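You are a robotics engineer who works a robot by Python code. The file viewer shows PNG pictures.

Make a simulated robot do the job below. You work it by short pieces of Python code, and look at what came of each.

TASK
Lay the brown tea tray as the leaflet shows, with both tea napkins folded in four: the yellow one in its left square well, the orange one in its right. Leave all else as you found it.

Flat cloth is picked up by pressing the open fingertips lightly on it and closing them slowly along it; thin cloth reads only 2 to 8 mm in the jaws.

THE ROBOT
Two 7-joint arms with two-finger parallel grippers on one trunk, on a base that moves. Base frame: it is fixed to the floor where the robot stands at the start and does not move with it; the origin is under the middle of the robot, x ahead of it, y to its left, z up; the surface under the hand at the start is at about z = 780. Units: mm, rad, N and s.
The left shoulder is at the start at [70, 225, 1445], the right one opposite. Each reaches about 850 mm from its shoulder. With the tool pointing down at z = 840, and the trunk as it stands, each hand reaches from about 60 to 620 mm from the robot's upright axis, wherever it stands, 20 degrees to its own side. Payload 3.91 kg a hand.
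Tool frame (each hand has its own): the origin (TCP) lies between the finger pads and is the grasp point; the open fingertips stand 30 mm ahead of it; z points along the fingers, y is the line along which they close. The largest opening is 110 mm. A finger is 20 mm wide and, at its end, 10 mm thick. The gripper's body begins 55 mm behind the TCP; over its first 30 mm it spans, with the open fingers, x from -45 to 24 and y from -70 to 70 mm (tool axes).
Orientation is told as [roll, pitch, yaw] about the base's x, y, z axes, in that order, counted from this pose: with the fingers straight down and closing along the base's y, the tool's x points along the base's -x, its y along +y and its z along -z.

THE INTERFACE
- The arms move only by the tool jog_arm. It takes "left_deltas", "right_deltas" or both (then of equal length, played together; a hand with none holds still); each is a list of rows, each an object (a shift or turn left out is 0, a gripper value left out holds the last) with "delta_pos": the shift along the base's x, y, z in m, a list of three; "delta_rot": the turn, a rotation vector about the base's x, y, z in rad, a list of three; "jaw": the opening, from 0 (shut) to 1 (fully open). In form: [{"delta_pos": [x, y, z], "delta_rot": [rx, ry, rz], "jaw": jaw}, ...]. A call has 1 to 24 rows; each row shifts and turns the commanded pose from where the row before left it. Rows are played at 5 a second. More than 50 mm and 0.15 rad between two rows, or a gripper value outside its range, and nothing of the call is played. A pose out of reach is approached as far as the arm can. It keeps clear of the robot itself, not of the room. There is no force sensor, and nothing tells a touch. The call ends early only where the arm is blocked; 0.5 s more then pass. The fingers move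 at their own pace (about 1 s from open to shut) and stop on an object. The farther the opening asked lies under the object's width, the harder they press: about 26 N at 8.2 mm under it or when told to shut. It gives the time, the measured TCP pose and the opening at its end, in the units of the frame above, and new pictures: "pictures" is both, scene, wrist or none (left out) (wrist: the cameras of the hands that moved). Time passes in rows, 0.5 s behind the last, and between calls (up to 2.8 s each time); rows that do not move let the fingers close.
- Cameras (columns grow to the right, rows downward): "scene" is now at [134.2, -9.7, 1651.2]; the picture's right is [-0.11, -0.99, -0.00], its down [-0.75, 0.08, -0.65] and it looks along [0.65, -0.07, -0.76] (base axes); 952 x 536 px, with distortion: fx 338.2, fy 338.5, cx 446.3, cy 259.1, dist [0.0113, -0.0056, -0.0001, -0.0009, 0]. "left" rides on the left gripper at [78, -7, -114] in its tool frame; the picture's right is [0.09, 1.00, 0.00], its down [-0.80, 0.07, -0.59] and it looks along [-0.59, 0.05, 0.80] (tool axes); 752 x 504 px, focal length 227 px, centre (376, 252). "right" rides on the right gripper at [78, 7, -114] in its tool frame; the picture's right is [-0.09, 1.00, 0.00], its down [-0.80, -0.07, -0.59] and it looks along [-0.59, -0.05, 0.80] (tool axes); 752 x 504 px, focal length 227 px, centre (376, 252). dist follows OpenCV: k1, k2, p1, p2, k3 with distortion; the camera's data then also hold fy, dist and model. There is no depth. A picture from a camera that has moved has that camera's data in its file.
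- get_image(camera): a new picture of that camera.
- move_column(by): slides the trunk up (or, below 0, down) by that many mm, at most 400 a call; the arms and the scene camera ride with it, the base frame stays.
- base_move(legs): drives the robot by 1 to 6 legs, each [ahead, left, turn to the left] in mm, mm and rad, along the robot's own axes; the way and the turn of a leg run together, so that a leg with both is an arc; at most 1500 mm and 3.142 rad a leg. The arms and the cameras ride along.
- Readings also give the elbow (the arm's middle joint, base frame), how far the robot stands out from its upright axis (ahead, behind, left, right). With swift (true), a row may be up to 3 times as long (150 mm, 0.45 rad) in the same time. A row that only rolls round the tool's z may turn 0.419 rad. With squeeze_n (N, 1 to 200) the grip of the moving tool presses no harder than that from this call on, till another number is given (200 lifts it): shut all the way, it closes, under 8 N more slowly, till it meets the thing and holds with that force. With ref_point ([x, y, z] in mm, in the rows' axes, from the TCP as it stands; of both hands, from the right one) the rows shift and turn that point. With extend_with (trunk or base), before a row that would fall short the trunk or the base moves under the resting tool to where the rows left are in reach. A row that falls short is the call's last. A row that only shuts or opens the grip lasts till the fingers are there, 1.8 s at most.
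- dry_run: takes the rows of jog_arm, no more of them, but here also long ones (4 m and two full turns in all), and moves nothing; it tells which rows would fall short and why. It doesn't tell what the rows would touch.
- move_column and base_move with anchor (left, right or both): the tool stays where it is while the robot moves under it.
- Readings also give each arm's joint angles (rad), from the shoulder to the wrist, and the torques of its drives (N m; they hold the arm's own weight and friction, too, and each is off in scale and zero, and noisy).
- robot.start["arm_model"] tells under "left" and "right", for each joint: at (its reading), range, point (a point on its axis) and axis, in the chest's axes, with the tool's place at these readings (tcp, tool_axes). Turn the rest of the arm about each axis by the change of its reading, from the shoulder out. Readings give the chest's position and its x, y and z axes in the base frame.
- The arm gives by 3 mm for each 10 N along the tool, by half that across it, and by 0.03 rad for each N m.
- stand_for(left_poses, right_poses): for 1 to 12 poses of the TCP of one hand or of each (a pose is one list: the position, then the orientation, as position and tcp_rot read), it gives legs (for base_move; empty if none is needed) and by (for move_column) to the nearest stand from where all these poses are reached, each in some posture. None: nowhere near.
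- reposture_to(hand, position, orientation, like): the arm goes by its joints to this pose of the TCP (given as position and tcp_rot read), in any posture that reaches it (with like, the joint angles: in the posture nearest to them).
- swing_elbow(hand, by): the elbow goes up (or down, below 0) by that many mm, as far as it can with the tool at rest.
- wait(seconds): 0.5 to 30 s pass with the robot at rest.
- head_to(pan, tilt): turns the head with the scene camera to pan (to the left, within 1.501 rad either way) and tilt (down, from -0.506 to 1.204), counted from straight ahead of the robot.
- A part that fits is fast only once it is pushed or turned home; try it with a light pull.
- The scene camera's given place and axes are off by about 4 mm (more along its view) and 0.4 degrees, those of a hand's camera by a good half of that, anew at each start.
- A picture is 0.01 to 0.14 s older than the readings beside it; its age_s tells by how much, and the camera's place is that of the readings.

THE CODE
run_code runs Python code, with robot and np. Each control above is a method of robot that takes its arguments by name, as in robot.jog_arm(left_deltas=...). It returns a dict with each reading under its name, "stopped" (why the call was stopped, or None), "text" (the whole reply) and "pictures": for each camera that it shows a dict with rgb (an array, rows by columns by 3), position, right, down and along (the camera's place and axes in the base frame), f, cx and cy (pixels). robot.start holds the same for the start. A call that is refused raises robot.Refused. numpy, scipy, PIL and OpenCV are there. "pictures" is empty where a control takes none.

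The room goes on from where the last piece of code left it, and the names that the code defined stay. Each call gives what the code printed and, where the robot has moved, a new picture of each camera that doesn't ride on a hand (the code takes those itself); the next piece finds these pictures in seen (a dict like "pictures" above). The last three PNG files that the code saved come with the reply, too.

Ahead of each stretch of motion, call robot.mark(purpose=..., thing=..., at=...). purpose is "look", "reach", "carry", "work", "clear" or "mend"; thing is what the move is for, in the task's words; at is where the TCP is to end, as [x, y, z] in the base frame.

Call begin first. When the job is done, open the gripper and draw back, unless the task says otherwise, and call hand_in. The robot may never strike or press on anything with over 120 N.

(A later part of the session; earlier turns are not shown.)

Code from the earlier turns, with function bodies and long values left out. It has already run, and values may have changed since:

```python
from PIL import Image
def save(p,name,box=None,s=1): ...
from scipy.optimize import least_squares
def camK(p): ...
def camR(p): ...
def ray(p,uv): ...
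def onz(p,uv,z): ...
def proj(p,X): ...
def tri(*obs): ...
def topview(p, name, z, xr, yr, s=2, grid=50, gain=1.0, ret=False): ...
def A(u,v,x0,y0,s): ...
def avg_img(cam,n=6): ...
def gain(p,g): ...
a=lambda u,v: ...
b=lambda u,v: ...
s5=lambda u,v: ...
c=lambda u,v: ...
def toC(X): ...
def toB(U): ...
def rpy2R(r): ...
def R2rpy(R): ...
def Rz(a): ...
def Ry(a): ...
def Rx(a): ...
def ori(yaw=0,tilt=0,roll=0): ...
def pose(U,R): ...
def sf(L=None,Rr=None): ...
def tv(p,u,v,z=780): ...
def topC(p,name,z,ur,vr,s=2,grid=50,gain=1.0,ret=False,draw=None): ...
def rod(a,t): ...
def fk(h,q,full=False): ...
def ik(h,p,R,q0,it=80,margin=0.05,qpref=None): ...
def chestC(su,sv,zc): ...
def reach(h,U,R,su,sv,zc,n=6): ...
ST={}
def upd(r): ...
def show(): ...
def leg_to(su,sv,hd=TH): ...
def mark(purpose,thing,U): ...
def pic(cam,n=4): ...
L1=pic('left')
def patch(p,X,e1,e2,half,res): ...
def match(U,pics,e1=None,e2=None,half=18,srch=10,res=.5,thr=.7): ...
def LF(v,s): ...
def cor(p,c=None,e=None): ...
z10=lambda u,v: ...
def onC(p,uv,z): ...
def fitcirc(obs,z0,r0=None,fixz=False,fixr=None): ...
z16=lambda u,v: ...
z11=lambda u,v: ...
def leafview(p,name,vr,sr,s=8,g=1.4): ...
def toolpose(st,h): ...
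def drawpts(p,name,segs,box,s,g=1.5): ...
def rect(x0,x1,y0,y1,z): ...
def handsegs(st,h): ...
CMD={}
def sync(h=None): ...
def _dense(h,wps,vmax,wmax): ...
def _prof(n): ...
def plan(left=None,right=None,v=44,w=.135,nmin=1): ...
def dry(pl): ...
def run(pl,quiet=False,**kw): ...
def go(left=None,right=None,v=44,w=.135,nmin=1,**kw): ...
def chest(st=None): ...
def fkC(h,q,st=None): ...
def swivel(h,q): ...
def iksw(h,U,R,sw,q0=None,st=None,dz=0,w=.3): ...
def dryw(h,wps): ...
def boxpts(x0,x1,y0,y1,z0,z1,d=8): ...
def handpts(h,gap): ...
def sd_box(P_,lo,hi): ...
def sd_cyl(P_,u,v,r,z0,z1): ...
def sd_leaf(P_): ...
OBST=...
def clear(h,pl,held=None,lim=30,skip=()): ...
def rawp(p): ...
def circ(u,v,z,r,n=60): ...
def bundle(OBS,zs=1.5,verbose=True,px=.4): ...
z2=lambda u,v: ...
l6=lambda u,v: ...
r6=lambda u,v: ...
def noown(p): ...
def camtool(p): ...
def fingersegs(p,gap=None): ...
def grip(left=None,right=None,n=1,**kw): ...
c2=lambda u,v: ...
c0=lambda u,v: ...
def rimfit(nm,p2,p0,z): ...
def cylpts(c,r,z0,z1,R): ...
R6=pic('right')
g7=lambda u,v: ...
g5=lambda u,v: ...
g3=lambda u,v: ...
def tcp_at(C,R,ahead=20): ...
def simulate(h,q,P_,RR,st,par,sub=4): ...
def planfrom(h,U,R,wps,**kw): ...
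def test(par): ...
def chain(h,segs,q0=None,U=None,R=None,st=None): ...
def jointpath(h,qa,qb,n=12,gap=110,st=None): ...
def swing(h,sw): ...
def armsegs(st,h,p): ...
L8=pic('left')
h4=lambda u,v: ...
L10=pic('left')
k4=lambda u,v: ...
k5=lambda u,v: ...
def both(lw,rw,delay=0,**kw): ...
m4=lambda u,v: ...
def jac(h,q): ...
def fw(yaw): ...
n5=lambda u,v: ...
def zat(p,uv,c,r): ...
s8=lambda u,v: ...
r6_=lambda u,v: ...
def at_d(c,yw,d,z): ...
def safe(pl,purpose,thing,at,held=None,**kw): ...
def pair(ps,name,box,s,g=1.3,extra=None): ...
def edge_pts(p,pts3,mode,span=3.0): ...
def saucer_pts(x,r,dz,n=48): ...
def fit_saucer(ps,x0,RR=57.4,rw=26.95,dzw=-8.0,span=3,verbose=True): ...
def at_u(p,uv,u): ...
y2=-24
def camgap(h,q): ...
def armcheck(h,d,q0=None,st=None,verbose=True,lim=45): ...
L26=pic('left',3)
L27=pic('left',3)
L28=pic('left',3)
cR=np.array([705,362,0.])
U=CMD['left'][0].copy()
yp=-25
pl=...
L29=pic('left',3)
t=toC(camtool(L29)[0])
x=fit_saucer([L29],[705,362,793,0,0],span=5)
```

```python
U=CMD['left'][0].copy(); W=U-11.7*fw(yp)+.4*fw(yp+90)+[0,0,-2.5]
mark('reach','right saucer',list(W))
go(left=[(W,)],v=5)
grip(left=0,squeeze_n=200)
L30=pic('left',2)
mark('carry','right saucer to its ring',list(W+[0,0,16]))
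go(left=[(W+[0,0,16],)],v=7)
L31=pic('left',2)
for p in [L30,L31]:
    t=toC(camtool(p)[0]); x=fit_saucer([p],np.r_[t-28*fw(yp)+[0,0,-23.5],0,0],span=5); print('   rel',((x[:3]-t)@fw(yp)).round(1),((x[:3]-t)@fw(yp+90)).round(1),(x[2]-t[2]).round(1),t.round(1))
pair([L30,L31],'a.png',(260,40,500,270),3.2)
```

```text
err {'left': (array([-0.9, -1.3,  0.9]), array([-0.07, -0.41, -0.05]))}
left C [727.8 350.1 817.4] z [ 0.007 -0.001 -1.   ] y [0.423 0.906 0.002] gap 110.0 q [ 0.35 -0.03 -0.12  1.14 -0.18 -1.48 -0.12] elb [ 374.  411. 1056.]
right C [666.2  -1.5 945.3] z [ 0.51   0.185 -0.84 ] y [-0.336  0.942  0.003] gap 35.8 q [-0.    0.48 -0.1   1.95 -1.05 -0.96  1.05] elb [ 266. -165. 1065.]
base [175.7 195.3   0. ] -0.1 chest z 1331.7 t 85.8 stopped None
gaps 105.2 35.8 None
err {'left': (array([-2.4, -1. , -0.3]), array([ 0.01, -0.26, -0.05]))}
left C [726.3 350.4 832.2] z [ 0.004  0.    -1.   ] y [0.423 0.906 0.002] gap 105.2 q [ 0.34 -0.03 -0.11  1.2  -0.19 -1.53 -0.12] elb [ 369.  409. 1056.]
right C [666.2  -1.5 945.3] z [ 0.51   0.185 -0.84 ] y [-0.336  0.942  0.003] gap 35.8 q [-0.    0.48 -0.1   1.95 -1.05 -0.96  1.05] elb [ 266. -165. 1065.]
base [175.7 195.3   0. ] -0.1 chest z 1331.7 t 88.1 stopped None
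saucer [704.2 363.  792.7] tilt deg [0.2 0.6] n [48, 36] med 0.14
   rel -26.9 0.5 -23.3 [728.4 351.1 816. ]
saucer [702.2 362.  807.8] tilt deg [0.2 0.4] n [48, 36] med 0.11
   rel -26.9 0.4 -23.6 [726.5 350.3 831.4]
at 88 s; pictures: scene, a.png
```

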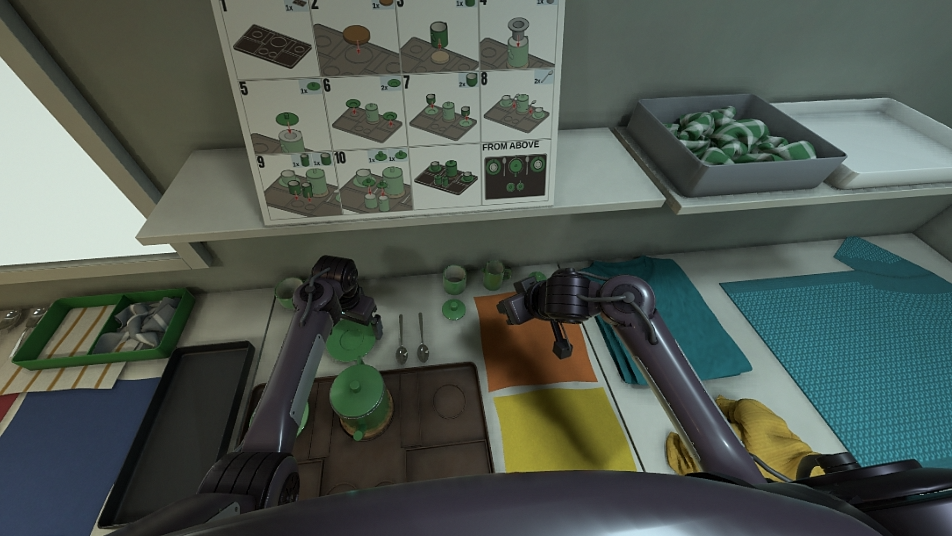

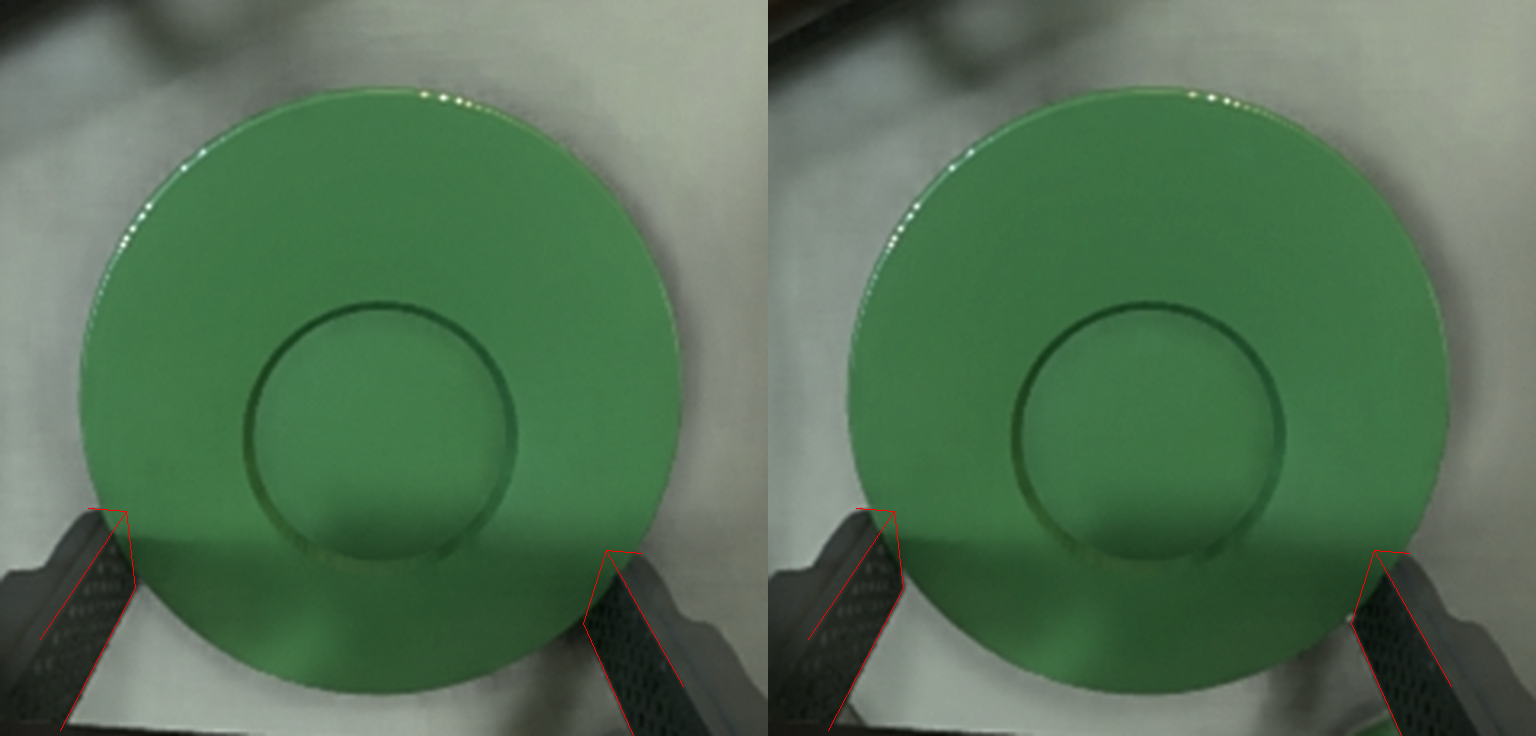

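```python
del OBST['saucerR']
OBST['lidS']=lambda P_:sd_cyl(P_,766,109.5,31,780,808)
ye=20; ee=at_d([543.3,149.4,0],ye,17.2,838)
hSa=np.r_[cylpts(-26.9*fw(yp)[:2],57.4,-26.5,-23.5,ori(yp)),cylpts(-26.9*fw(yp)[:2],32,-36.5,-30,ori(yp))]
pl=plan(left=[([732,300,850],ori(-18,2)),([700,205,853],ori(0,2)),([620,165,852],ori(15,1)),(ee,ori(ye))],v=34)
safe(pl,'carry','right saucer to its ring',ee-[0,0,16],held=hSa)
L32=pic('left',3); t=toC(camtool(L32)[0]); x=fit_saucer([L32],np.r_[t-26.9*fw(ye)+[0,0,-22],0,0],span=4); print('   rel',((x[:3]-t)@fw(ye)).round(1),((x[:3]-t)@fw(ye+90)).round(1),(x[2]-t[2]).round(1),t.round(1))
I1=topC(L1,None,787.5,(440,640),(50,250),3.6,25,1.8); I2=topC(L32,None,787.5,(440,640),(50,250),3.6,25,1.6);I3=topC(R6,None,787.5,(440,640),(50,250),3.6,25,1.8);I4=topC(L10,None,787.5,(440,640),(50,250),3.6,25,1.8)
I=Image.new('RGB',(1440,1440)); I.paste(I1,(0,0)); I.paste(I2,(720,0)); I.paste(I3,(0,720)); I.paste(I4,(720,720)); I.save('a.png')
```

```text
left clearances [(('held', 'trayrim'), (13.9, 8.8)), (('held', 'counter'), (16.0, 0.0)), (('held', 'tray'), (17.5, 11.0)), (('finger', 'trayrim'), (19.6, 8.8)), (('finger', 'counter'), (22.5, 0.0)), (('held', 'pot'), (23.7, 1.9)), (('finger', 'tray'), (24.0, 11.0))]
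left maxerr 0.0 margins [1.25 0.23 1.8  1.04 1.02 0.39 2.32] maxstep 0.11 swivel [2, 2, 1, 1, 0, 0, 0, 0, 0, 0, 0, 0] end [ 0.1  -0.08 -0.77  1.47  0.45 -1.6   0.68] []
   camgap [1, 2, 1, 2, 1, 1, 1, -1, -3, -4, -1, 0]
11 rows; every row is in reach
err {'left': (array([-1.5, -1.1,  0. ]), array([0.18, 0.01, 0.1 ]))}
left C [567.1 157.5 838. ] z [-0.     0.003 -1.   ] y [-0.344  0.939  0.003] gap 105.2 q [ 0.74  0.09 -1.22  1.25 -1.47 -0.86  2.88] elb [ 454.  426. 1111.]
right C [666.2  -2.4 946.1] z [ 0.51   0.185 -0.84 ] y [-0.336  0.942  0.003] gap 35.8 q [-0.    0.48 -0.11  1.95 -1.04 -0.96  1.05] elb [ 266. -165. 1065.]
base [175.7 195.3   0. ] -0.1 chest z 1331.3 t 93.5 stopped None
saucer [541.2 149.6 816.5] tilt deg [-1.4  2.4] n [48, 43] med 0.22
   rel -27.2 0.2 -20.7 [566.8 158.7 837.2]
at 93 s; pictures: scene, a.png
```

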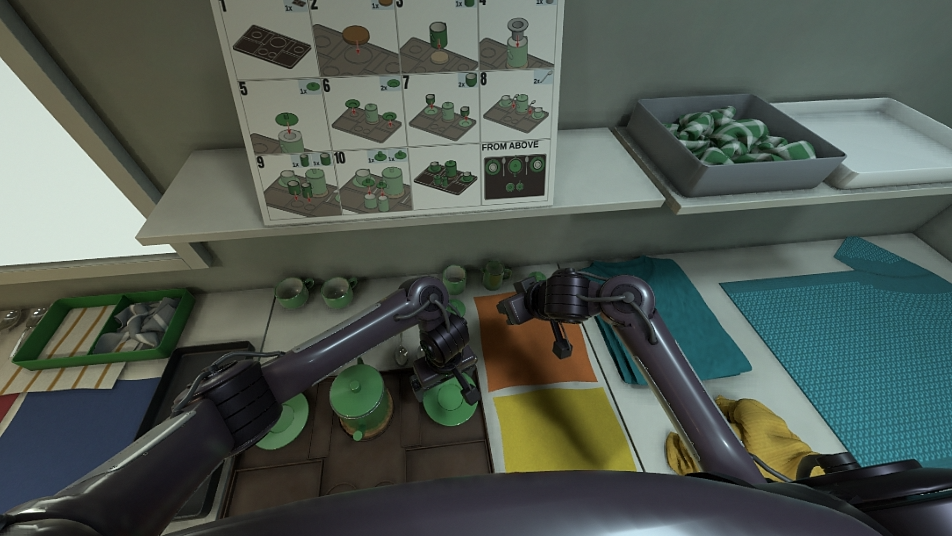

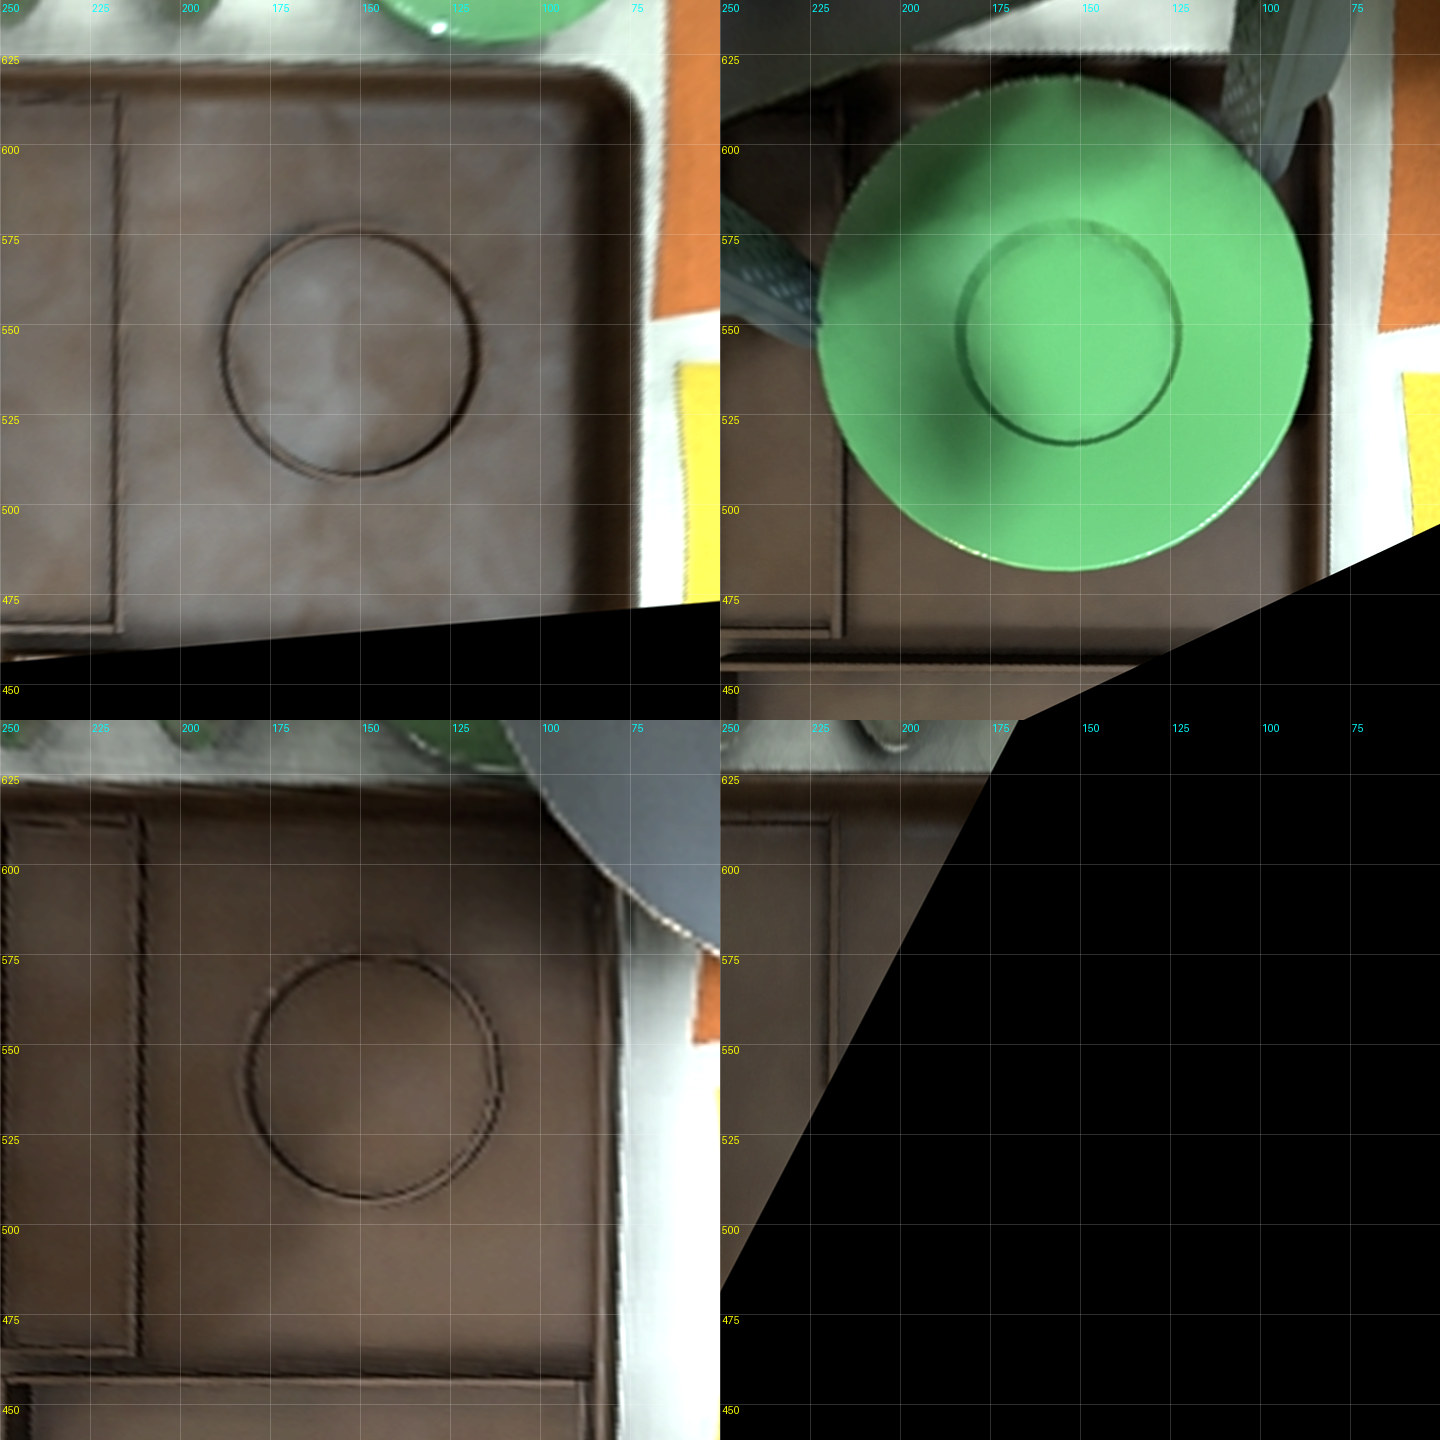

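```python
U=CMD['left'][0].copy()
pl=plan(left=[(U+[-.9,2.5,-6],),(U+[-.9,2.5,-15],)],v=4.5)
safe(pl,'carry','right saucer into its ring',U+[-.9,2.5,-15])
L33=pic('left',3); t=toC(camtool(L33)[0]); x=fit_saucer([L33],np.r_[t-26.9*fw(ye)+[0,0,-22],0,0],span=4); print('   rel',((x[:3]-t)@fw(ye)).round(1),((x[:3]-t)@fw(ye+90)).round(1),(x[2]-t[2]).round(1),t.round(1))
print(ST['left_joint torques'],L32['st']['left_joint torques'])
I1=topC(L33,None,788,(440,640),(50,250),3.6,25,1.6); I2=drawpts(L33,None,fingersegs(L33),(260,40,500,280),3,1.3)
I=Image.new('RGB',(1440,720)); I.paste(I1,(0,0)); I.paste(I2,(720,0)); I.save('a.png')
```

```text
left clearances [(('finger', 'tray'), (9.0, 5.0)), (('finger', 'counter'), (13.0, 5.0))]
left maxerr 0.0 margins [1.89 0.49 1.31 1.18 0.   1.15 0.12] maxstep 0.03 swivel [59, 60, 60, 60, 61, 61] end [ 0.74  0.1  -1.25  1.21 -1.38 -0.83  2.82] []
   camgap [110, 110, 110, 110, 110, 110]
5 rows; every row is in reach
err {'left': (array([-1.8, -0.9, -1.2]), array([ 0.16,  0.06, -0.01]))}
left C [565.9 160.2 821.8] z [-0.001  0.003 -1.   ] y [-0.342  0.94   0.003] gap 105.2 q [ 0.72  0.1  -1.23  1.23 -1.41 -0.86  2.83] elb [ 454.  432. 1108.]
right C [666.1  -2.3 946. ] z [ 0.51   0.185 -0.84 ] y [-0.336  0.942  0.003] gap 35.8 q [-0.    0.48 -0.11  1.95 -1.05 -0.96  1.05] elb [ 266. -165. 1065.]
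base [175.7 195.3   0. ] -0.1 chest z 1331.3 t 94.8 stopped None
saucer [541.1 152.3 801.5] tilt deg [-0.3 -0.3] n [48, 34] med 0.2
   rel -27.3 0.4 -20.6 [566.9 161.2 822.1]
[14.42, -3.98, 4.88, 6.37, 0.02, 0.12, -0.05] [14.57, -4.74, 5.43, 5.81, -0.18, 0.27, -0.06]
at 95 s; pictures: scene, a.png
```

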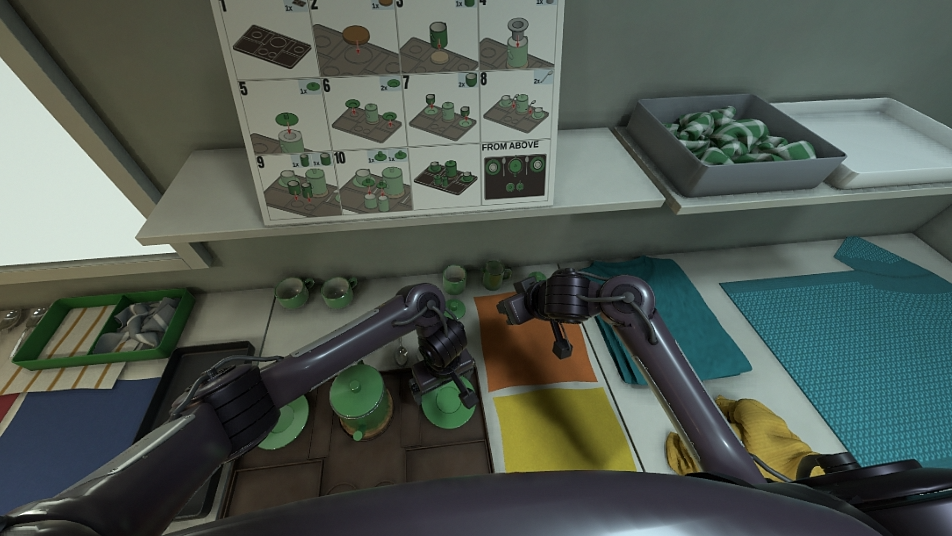

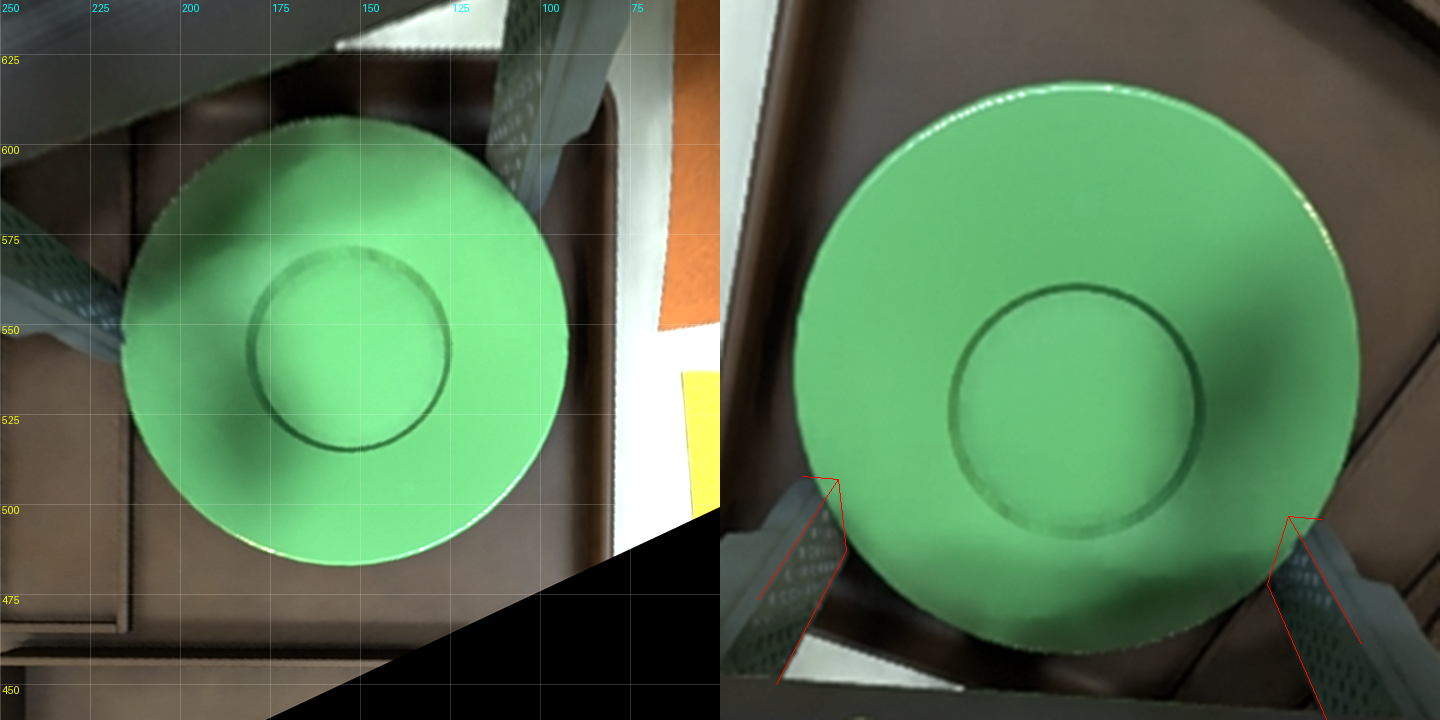

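```python
mark('clear','right saucer',list(CMD['left'][0]+[10,3,40]))
grip(left=110)
OBST['saucerR']=lambda P_:sd_cyl(P_,542,152,57.3,790,799.5)
L34=pic('left',3); t=toC(camtool(L34)[0]); x=fit_saucer([L34],[541.2,152.3,801,0,0],span=4)
S34=pic('scene')
drawpts(S34,'a.png',[],(265,265,375,325),13,1.6)
drawpts(L8,'b.png',[],(470,0,752,170),5,1.5)
drawpts(R6,'c.png',[],(535,240,685,310),9.5,1.6)
```

```text
gaps 110.0 35.8 None
saucer [541.  151.7 801.3] tilt deg [-0.3  0. ] n [48, 36] med 0.21
at 96 s; pictures: scene, a.png, b.png, c.png
```

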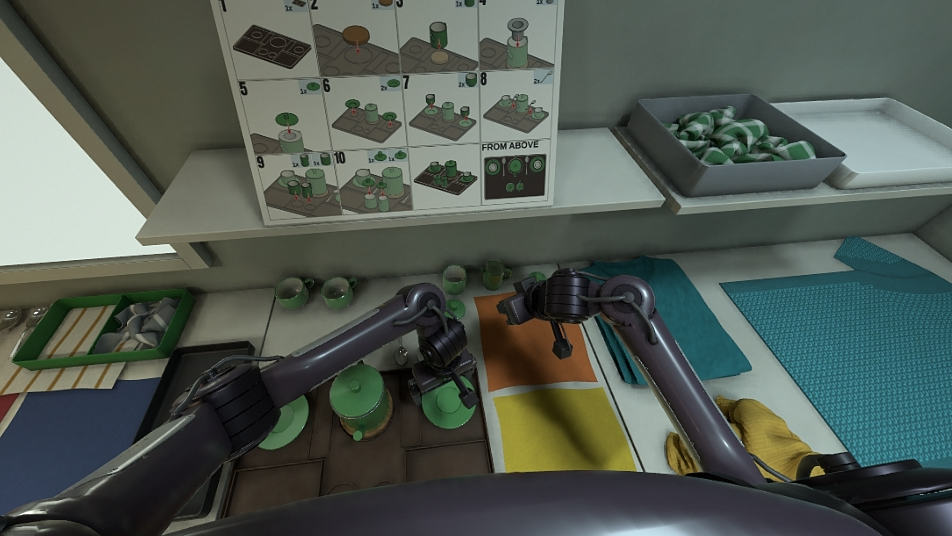

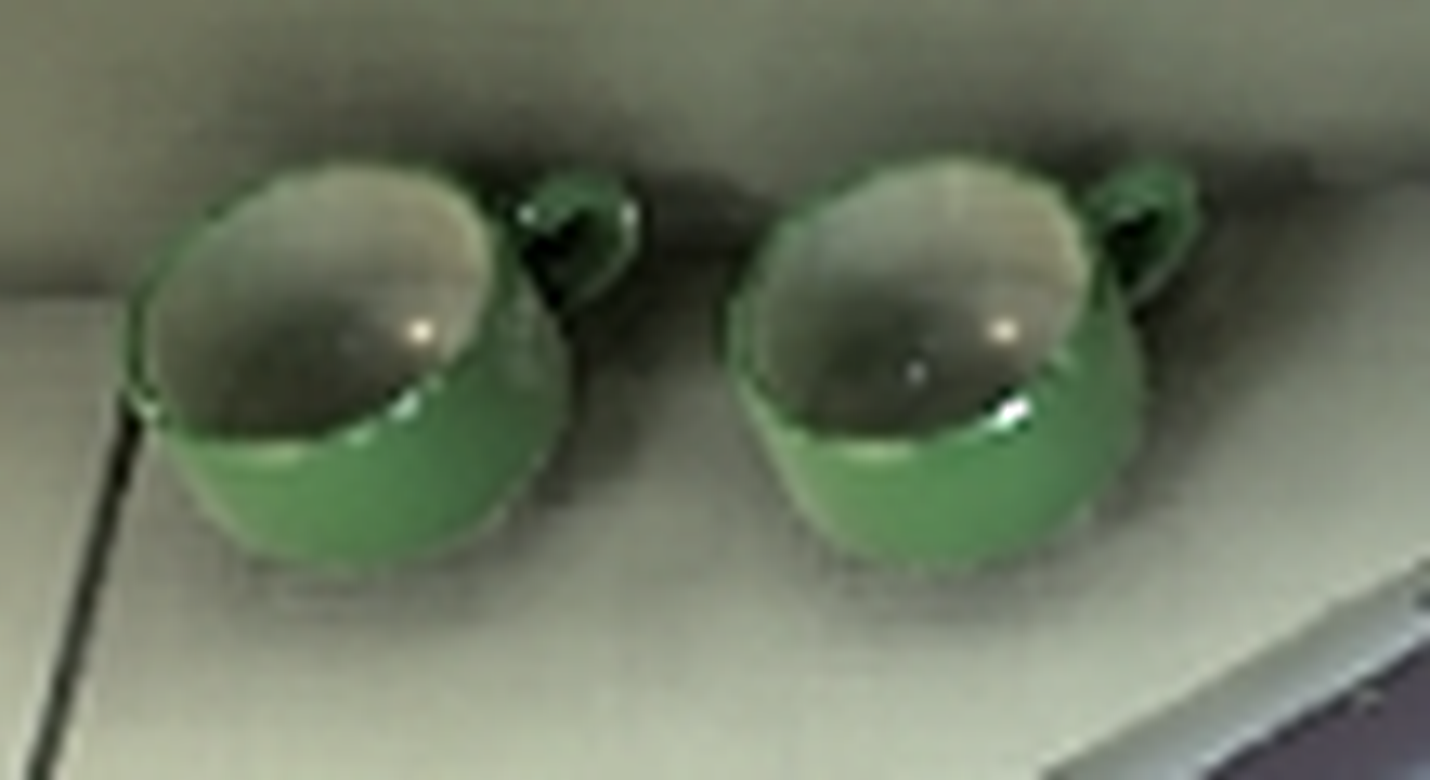

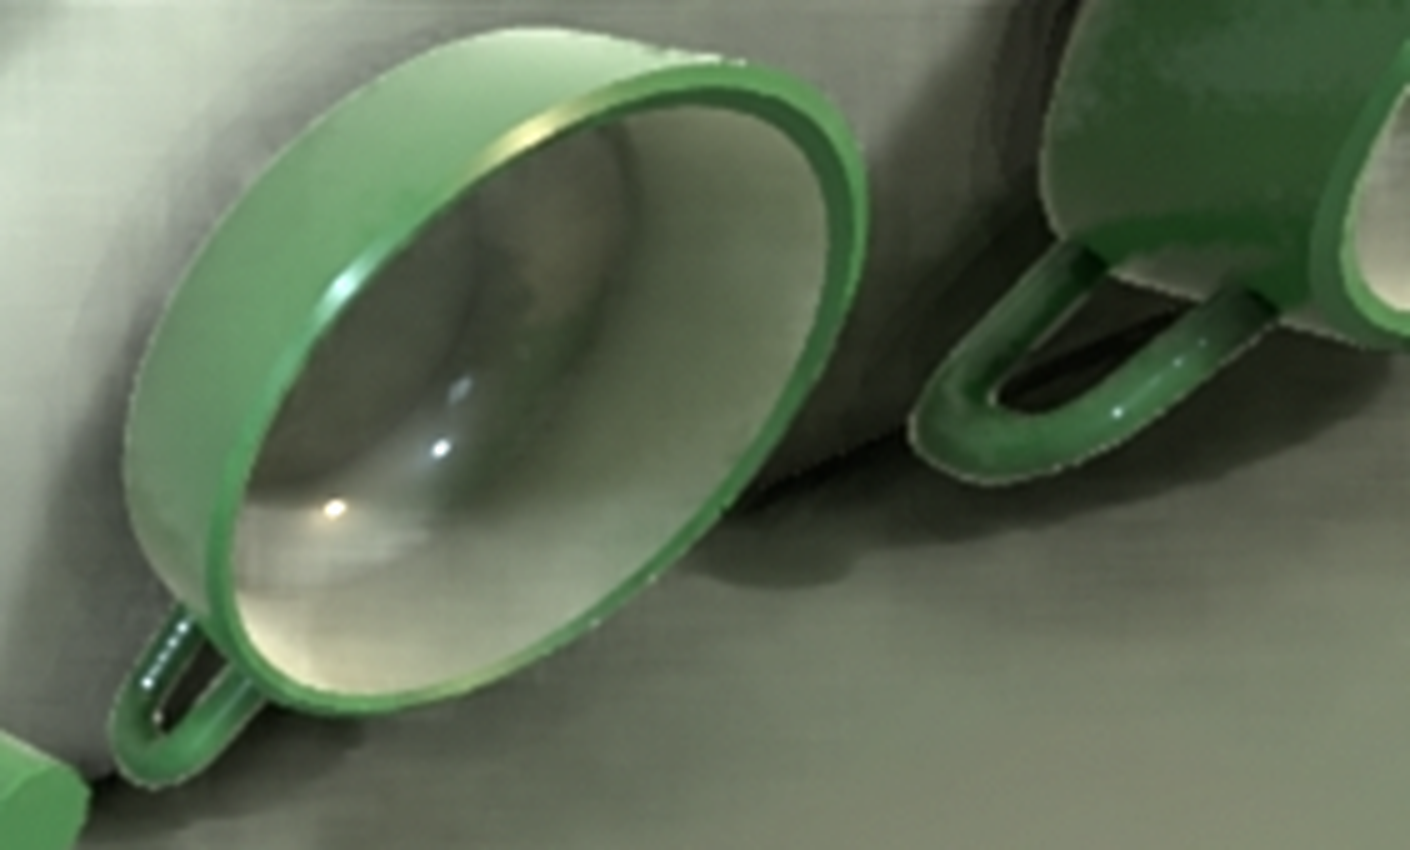

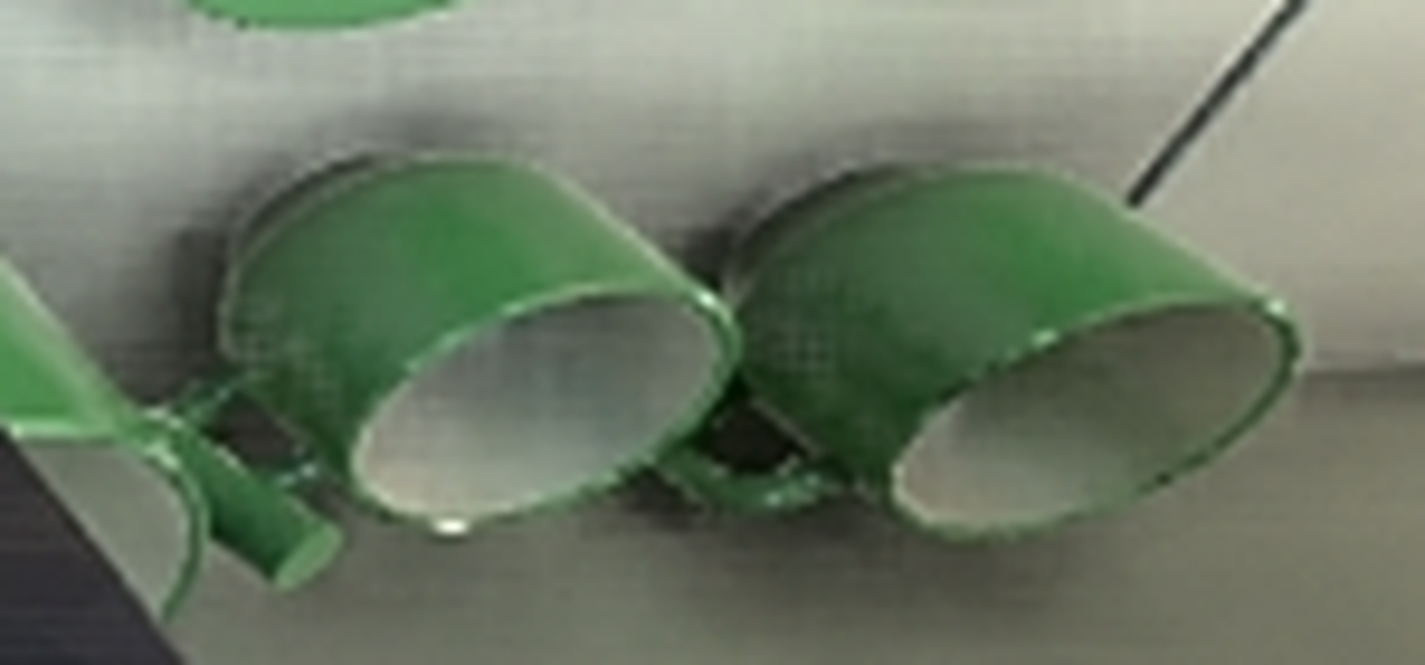

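```python
import inspect
print(CMD)
print({k:(v if not callable(v) else 'fn') for k,v in OBST.items()})
show()
S=pic('scene',40)
```

```text
{'left': [array([567.6777315 , 161.10034186, 823.        ]), array([[-9.94150964e-01, -1.07999356e-01, -4.06079549e-18],
       [-1.07999356e-01,  9.94150964e-01, -2.18864480e-19],
       [ 4.06068097e-18,  2.20978963e-19, -1.00000000e+00]]), 1.0], 'right': [array([ 6.67630740e+02, -6.66984155e-01,  9.45200000e+02]), array([[-0.83681494, -0.105962  ,  0.53713388],
       [-0.08734389,  0.99436448,  0.06008592],
       [-0.54047368,  0.00336543, -0.84135419]]), 0.32727272727272727]}
{'shelf': 'fn', 'shelf2': 'fn', 'leaflet': 'fn', 'wall': 'fn', 'counter': 'fn', 'tray': 'fn', 'blacktray': 'fn', 'cupL': 'fn', 'cupR': 'fn', 'sugar': 'fn', 'cream': 'fn', 'trayrim': 'fn', 'pot': 'fn', 'saucerL': 'fn', 'lidS': 'fn', 'saucerR': 'fn'}
left C [565.9 160.  821.9] z [-0.002  0.005 -1.   ] y [-0.342  0.94   0.005] gap 110.0 q [ 0.72  0.1  -1.23  1.23 -1.41 -0.86  2.83] elb [ 453.  431. 1109.]
right C [666.1  -2.4 946. ] z [ 0.51   0.185 -0.84 ] y [-0.336  0.942  0.003] gap 35.8 q [-0.    0.48 -0.11  1.95 -1.04 -0.96  1.05] elb [ 266. -165. 1065.]
base [175.7 195.3   0. ] -0.1 chest z 1331.3 t 95.7 stopped None
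at 96 s; pictures: none, as the robot has not moved
```

```python
S40=S
save(S40,'s40.png',None,2)
```

```text
at 96 s; pictures: s40.png
```

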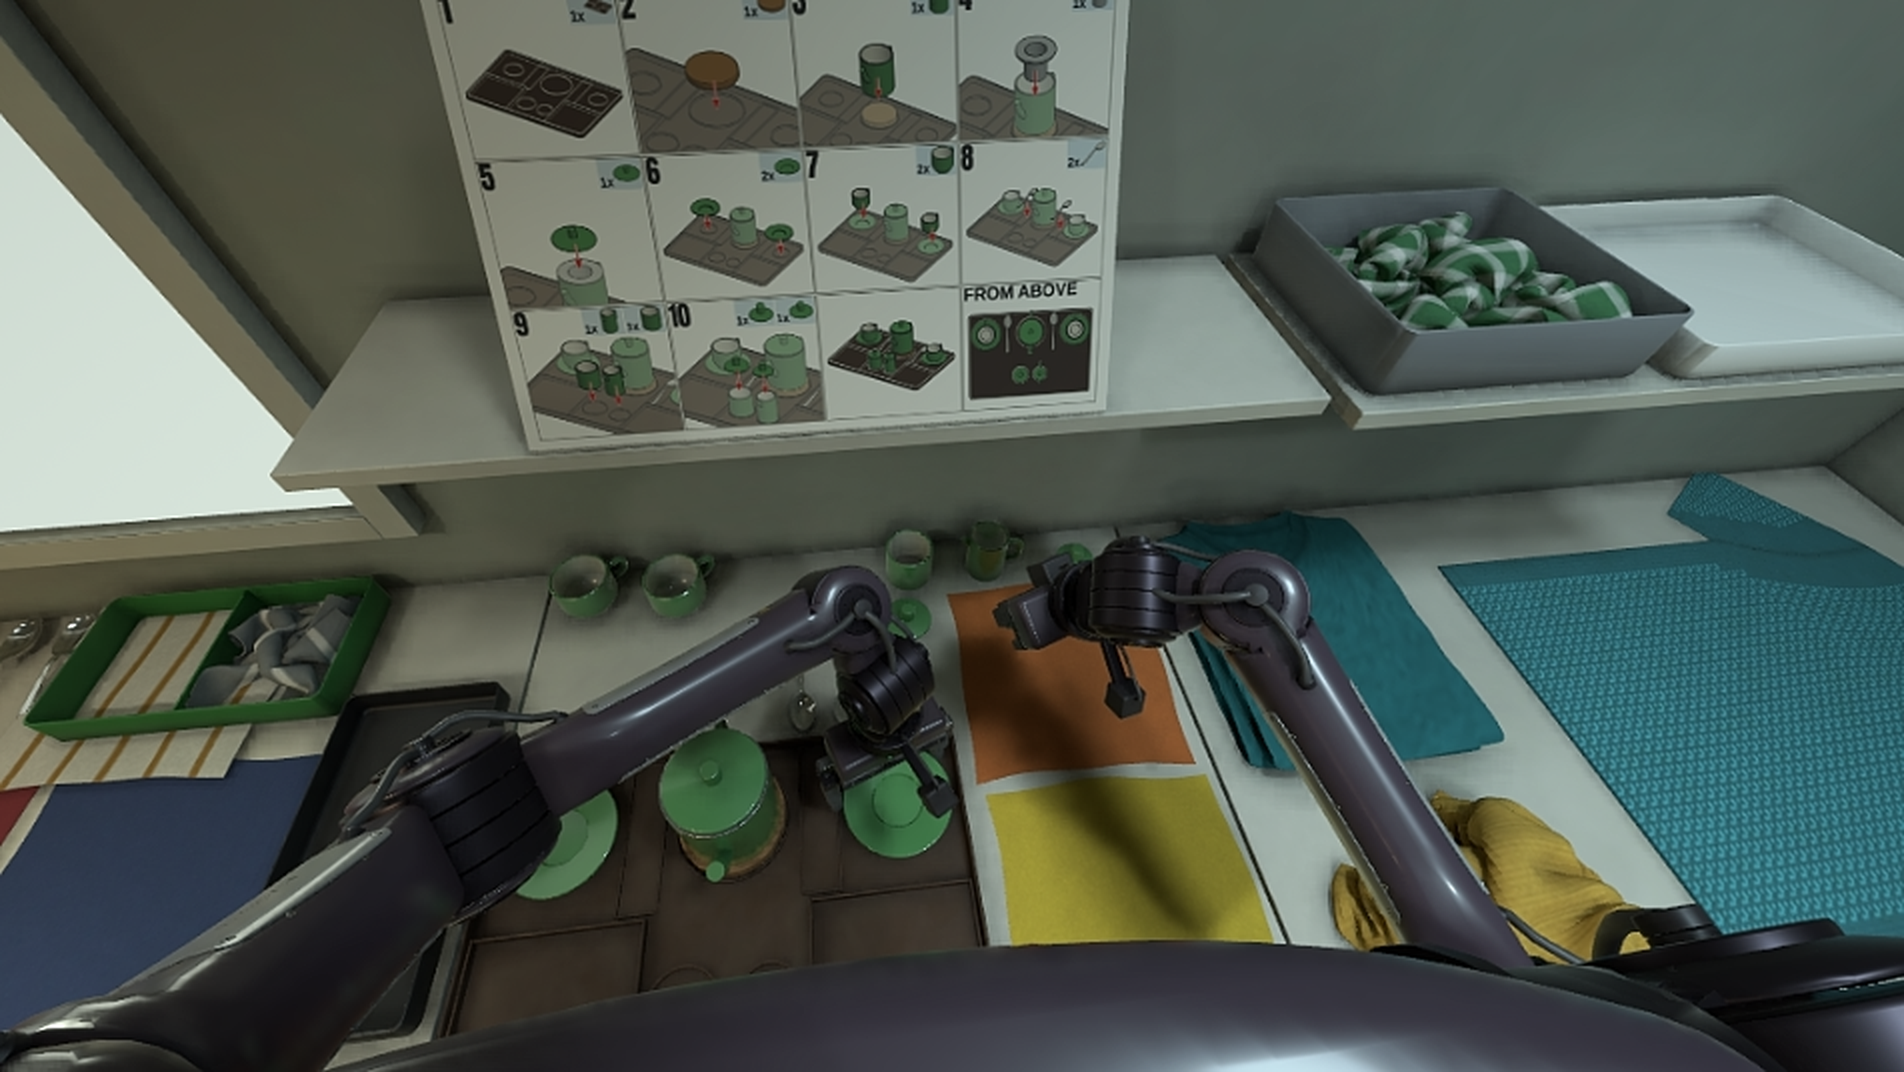

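```python
save(gain(S40,1.6),'a.png',(265,265,375,325),13)
save(gain(S40,1.3),'b.png',(400,130,560,210),10)
save(gain(L8,1.5),'c.png',(470,0,752,170),5)
```

```text
at 96 s; pictures: a.png, b.png, c.png
```

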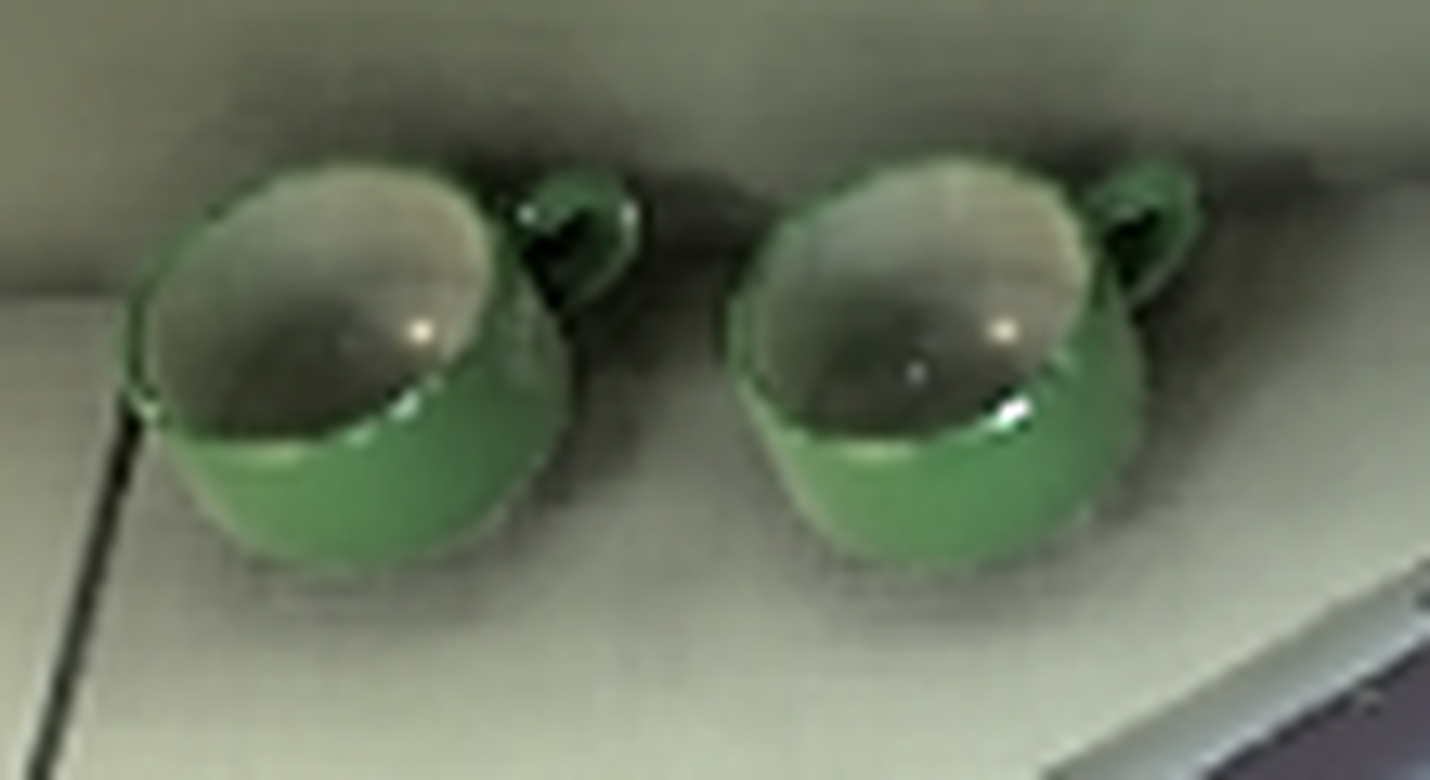

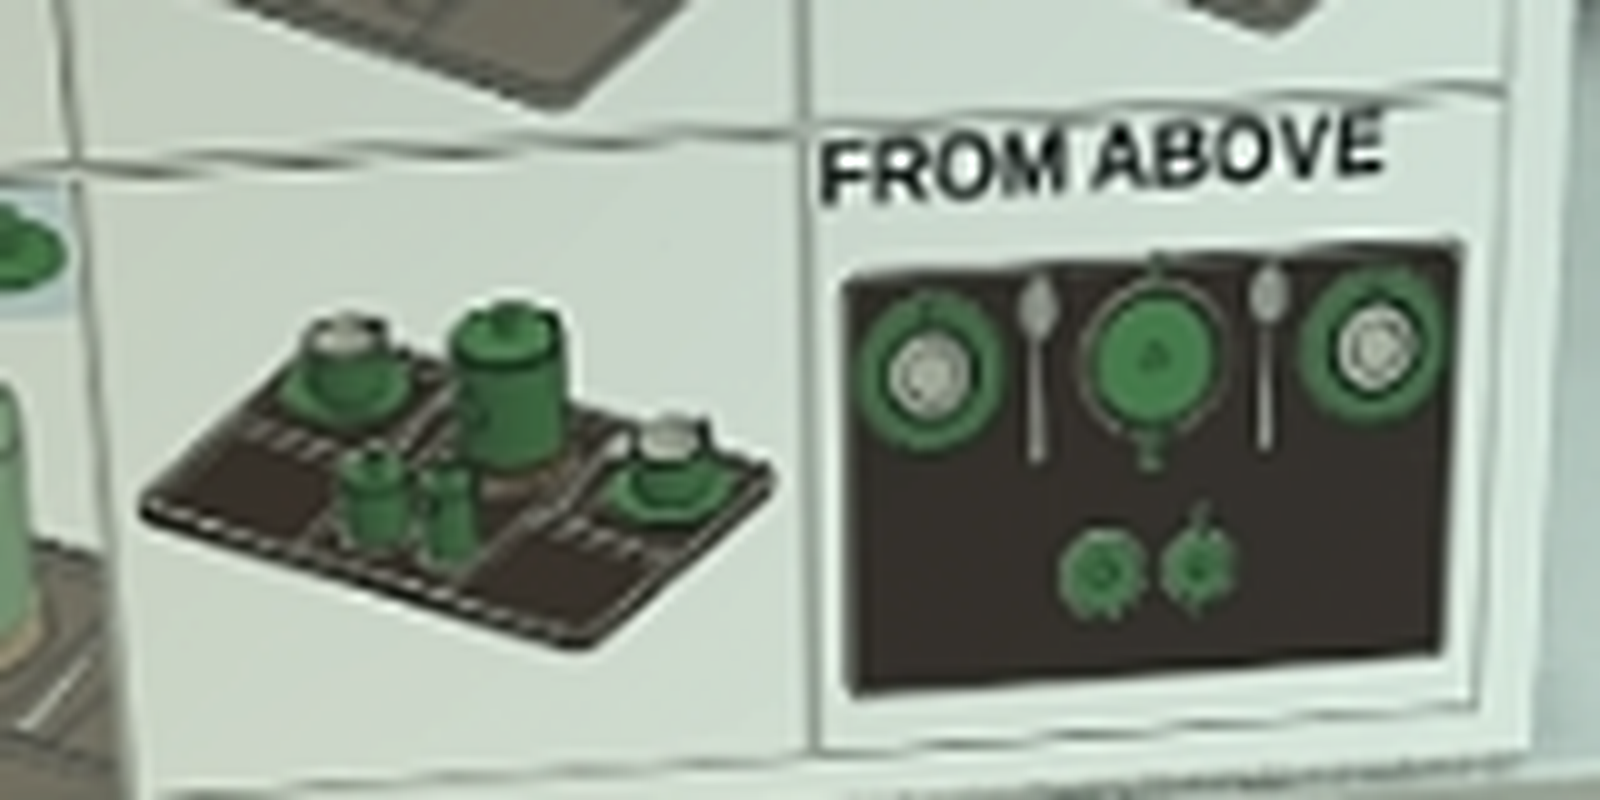

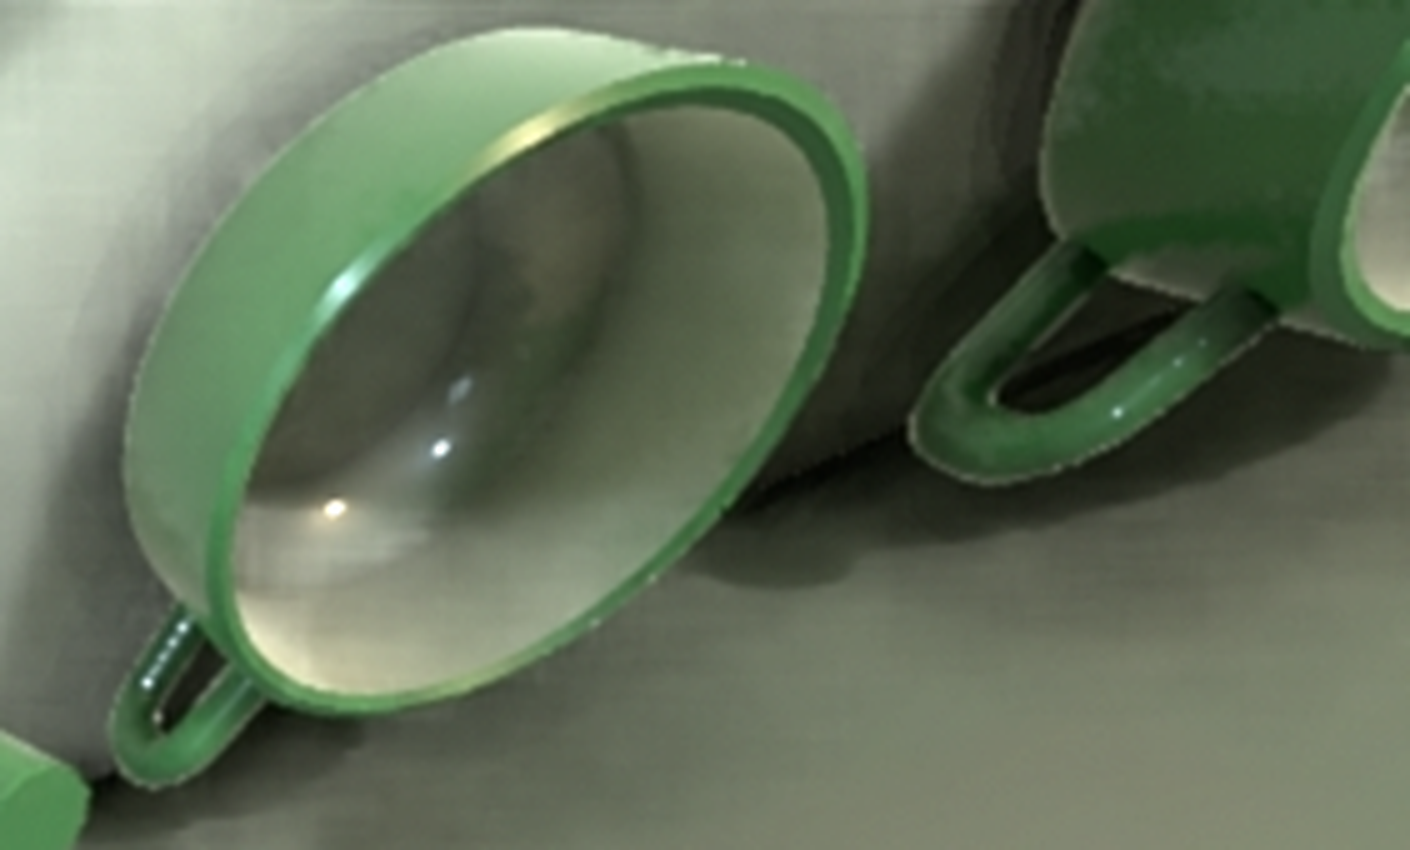

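```python
a=lambda u,v:A(u,v,265,265,13); b=lambda u,v:A(u,v,470,0,5)
rimR_L8=[b(*x) for x in [(868,205),(720,62),(540,115),(350,275),(207,560),(360,716),(590,628),(725,512),(830,350)]]
rimR_S=[a(*x) for x in [(725,340),(950,148),(1108,265),(875,460),(1015,418),(800,205)]]
rimL_S=[a(*x) for x in [(120,350),(355,150),(512,255),(250,460),(405,410),(215,205)]]
rimL_L8=[b(*x) for x in [(1310,260),(1335,160),(1400,50),(1340,325),(1400,346)]]
cR,e=fitcirc([(L8,rimR_L8),(S40,rimR_S)],835); print('cupR',cR,e)
print('cupR L8 only',fitcirc([(L8,rimR_L8)],835,fixz=True),'S only',fitcirc([(S40,rimR_S)],835,fixz=True))
cL,e=fitcirc([(L8,rimL_L8),(S40,rimL_S)],835); print('cupL',cL,e)
print('cupL S only',fitcirc([(S40,rimL_S)],835,fixz=True))
for nm,c,(u1,u2) in [('R',cR,((145,755),(1178,195))),('L',cL,((960,440),(615,205)))]:
    X,e=tri((cor(L8),b(*u1)),(cor(S40),a(*u2))); X=toC(X); d=X[:2]-c[:2]; print(nm,X.round(1),e,'r',np.linalg.norm(d).round(1),'ang',np.degrees(np.arctan2(d[1],d[0])).round(1))
```

```text
cupR [835.9 404.9 831.5  36.4] 0.82
cupR L8 only (array([833.2, 403. , 835. ,  35.6]), 0.2) S only (array([834.5, 404.2, 835. ,  36.8]), 0.31)
cupL [848.7 520.9 833.1  36.3] 0.82
cupL S only (array([848. , 520.1, 835. ,  36.3]), 0.55)
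R [858.2 356.8 830.3] [array([-0.2,  0.2]), array([-0.1,  0. ])] r 53.0 ang -65.2
L [884.  476.1 808. ] [array([0.9, 2.2]), array([0.1, 0.7])] r 57.1 ang -51.7
at 96 s; pictures: none, as the robot has not moved
```

```python
obsH={'L':[(L8,[b(*x) for x in [(1090,255),(1030,310),(975,370),(950,425),(1000,455),(1070,440),(1130,400),(1190,350),(1250,300)]]),(S40,[a(*x) for x in [(525,220),(560,190),(600,185),(622,215),(605,260),(570,290)]])],
 'R':[(L8,[b(*x) for x in [(190,620),(155,670),(135,730),(160,765),(200,740),(250,690)]]),(S40,[a(*x) for x in [(1100,215),(1140,180),(1175,175),(1185,210),(1160,255),(1130,285)]])]}
def hline(c,phi,a_,zc,b_,r0=33):
    t=np.linspace(-.3,np.pi+.3,200); r=r0+a_*np.sin(t); return np.c_[c[0]+r*np.cos(np.radians(phi)),c[1]+r*np.sin(np.radians(phi)),zc+b_*np.cos(t)]
def fh(x):
    res=[]
    for k,c,phi in [('L',cL,x[0]),('R',cR,x[1])]:
        for p,uvs in obsH[k]:
            uv=proj(cor(p),toB(hline(c,phi,*x[2:5])))
            res+=[np.linalg.norm(uv-np.array(w),axis=1).min() for w in uvs]
    return res
s=least_squares(fh,[-60,-65,24,815,12],loss='soft_l1'); print(s.x.round(1),np.round(s.fun,1))
HX=s.x
segs=[toB(hline(cL,HX[0],*HX[2:])),toB(hline(cR,HX[1],*HX[2:])),circ(*cL),circ(*cR)]
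drawpts(S40,'a.png',segs,(265,265,375,325),13); drawpts(L8,'b.png',segs,(470,0,752,170),5); drawpts(R6,'c.png',segs,(535,240,685,310),9.5)
```

```text
[-53.7 -51.3  25.8 809.9  13.9] [0.4 0.3 0.6 0.9 0.6 1.9 0.6 1.5 2.8 0.  1.2 1.  0.5 0.1 0.2 0.8 1.1 0.3
 0.4 0.4 0.3 0.1 1.1 1.1 0.5 0.3 0.3]
at 96 s; pictures: a.png, b.png, c.png
```

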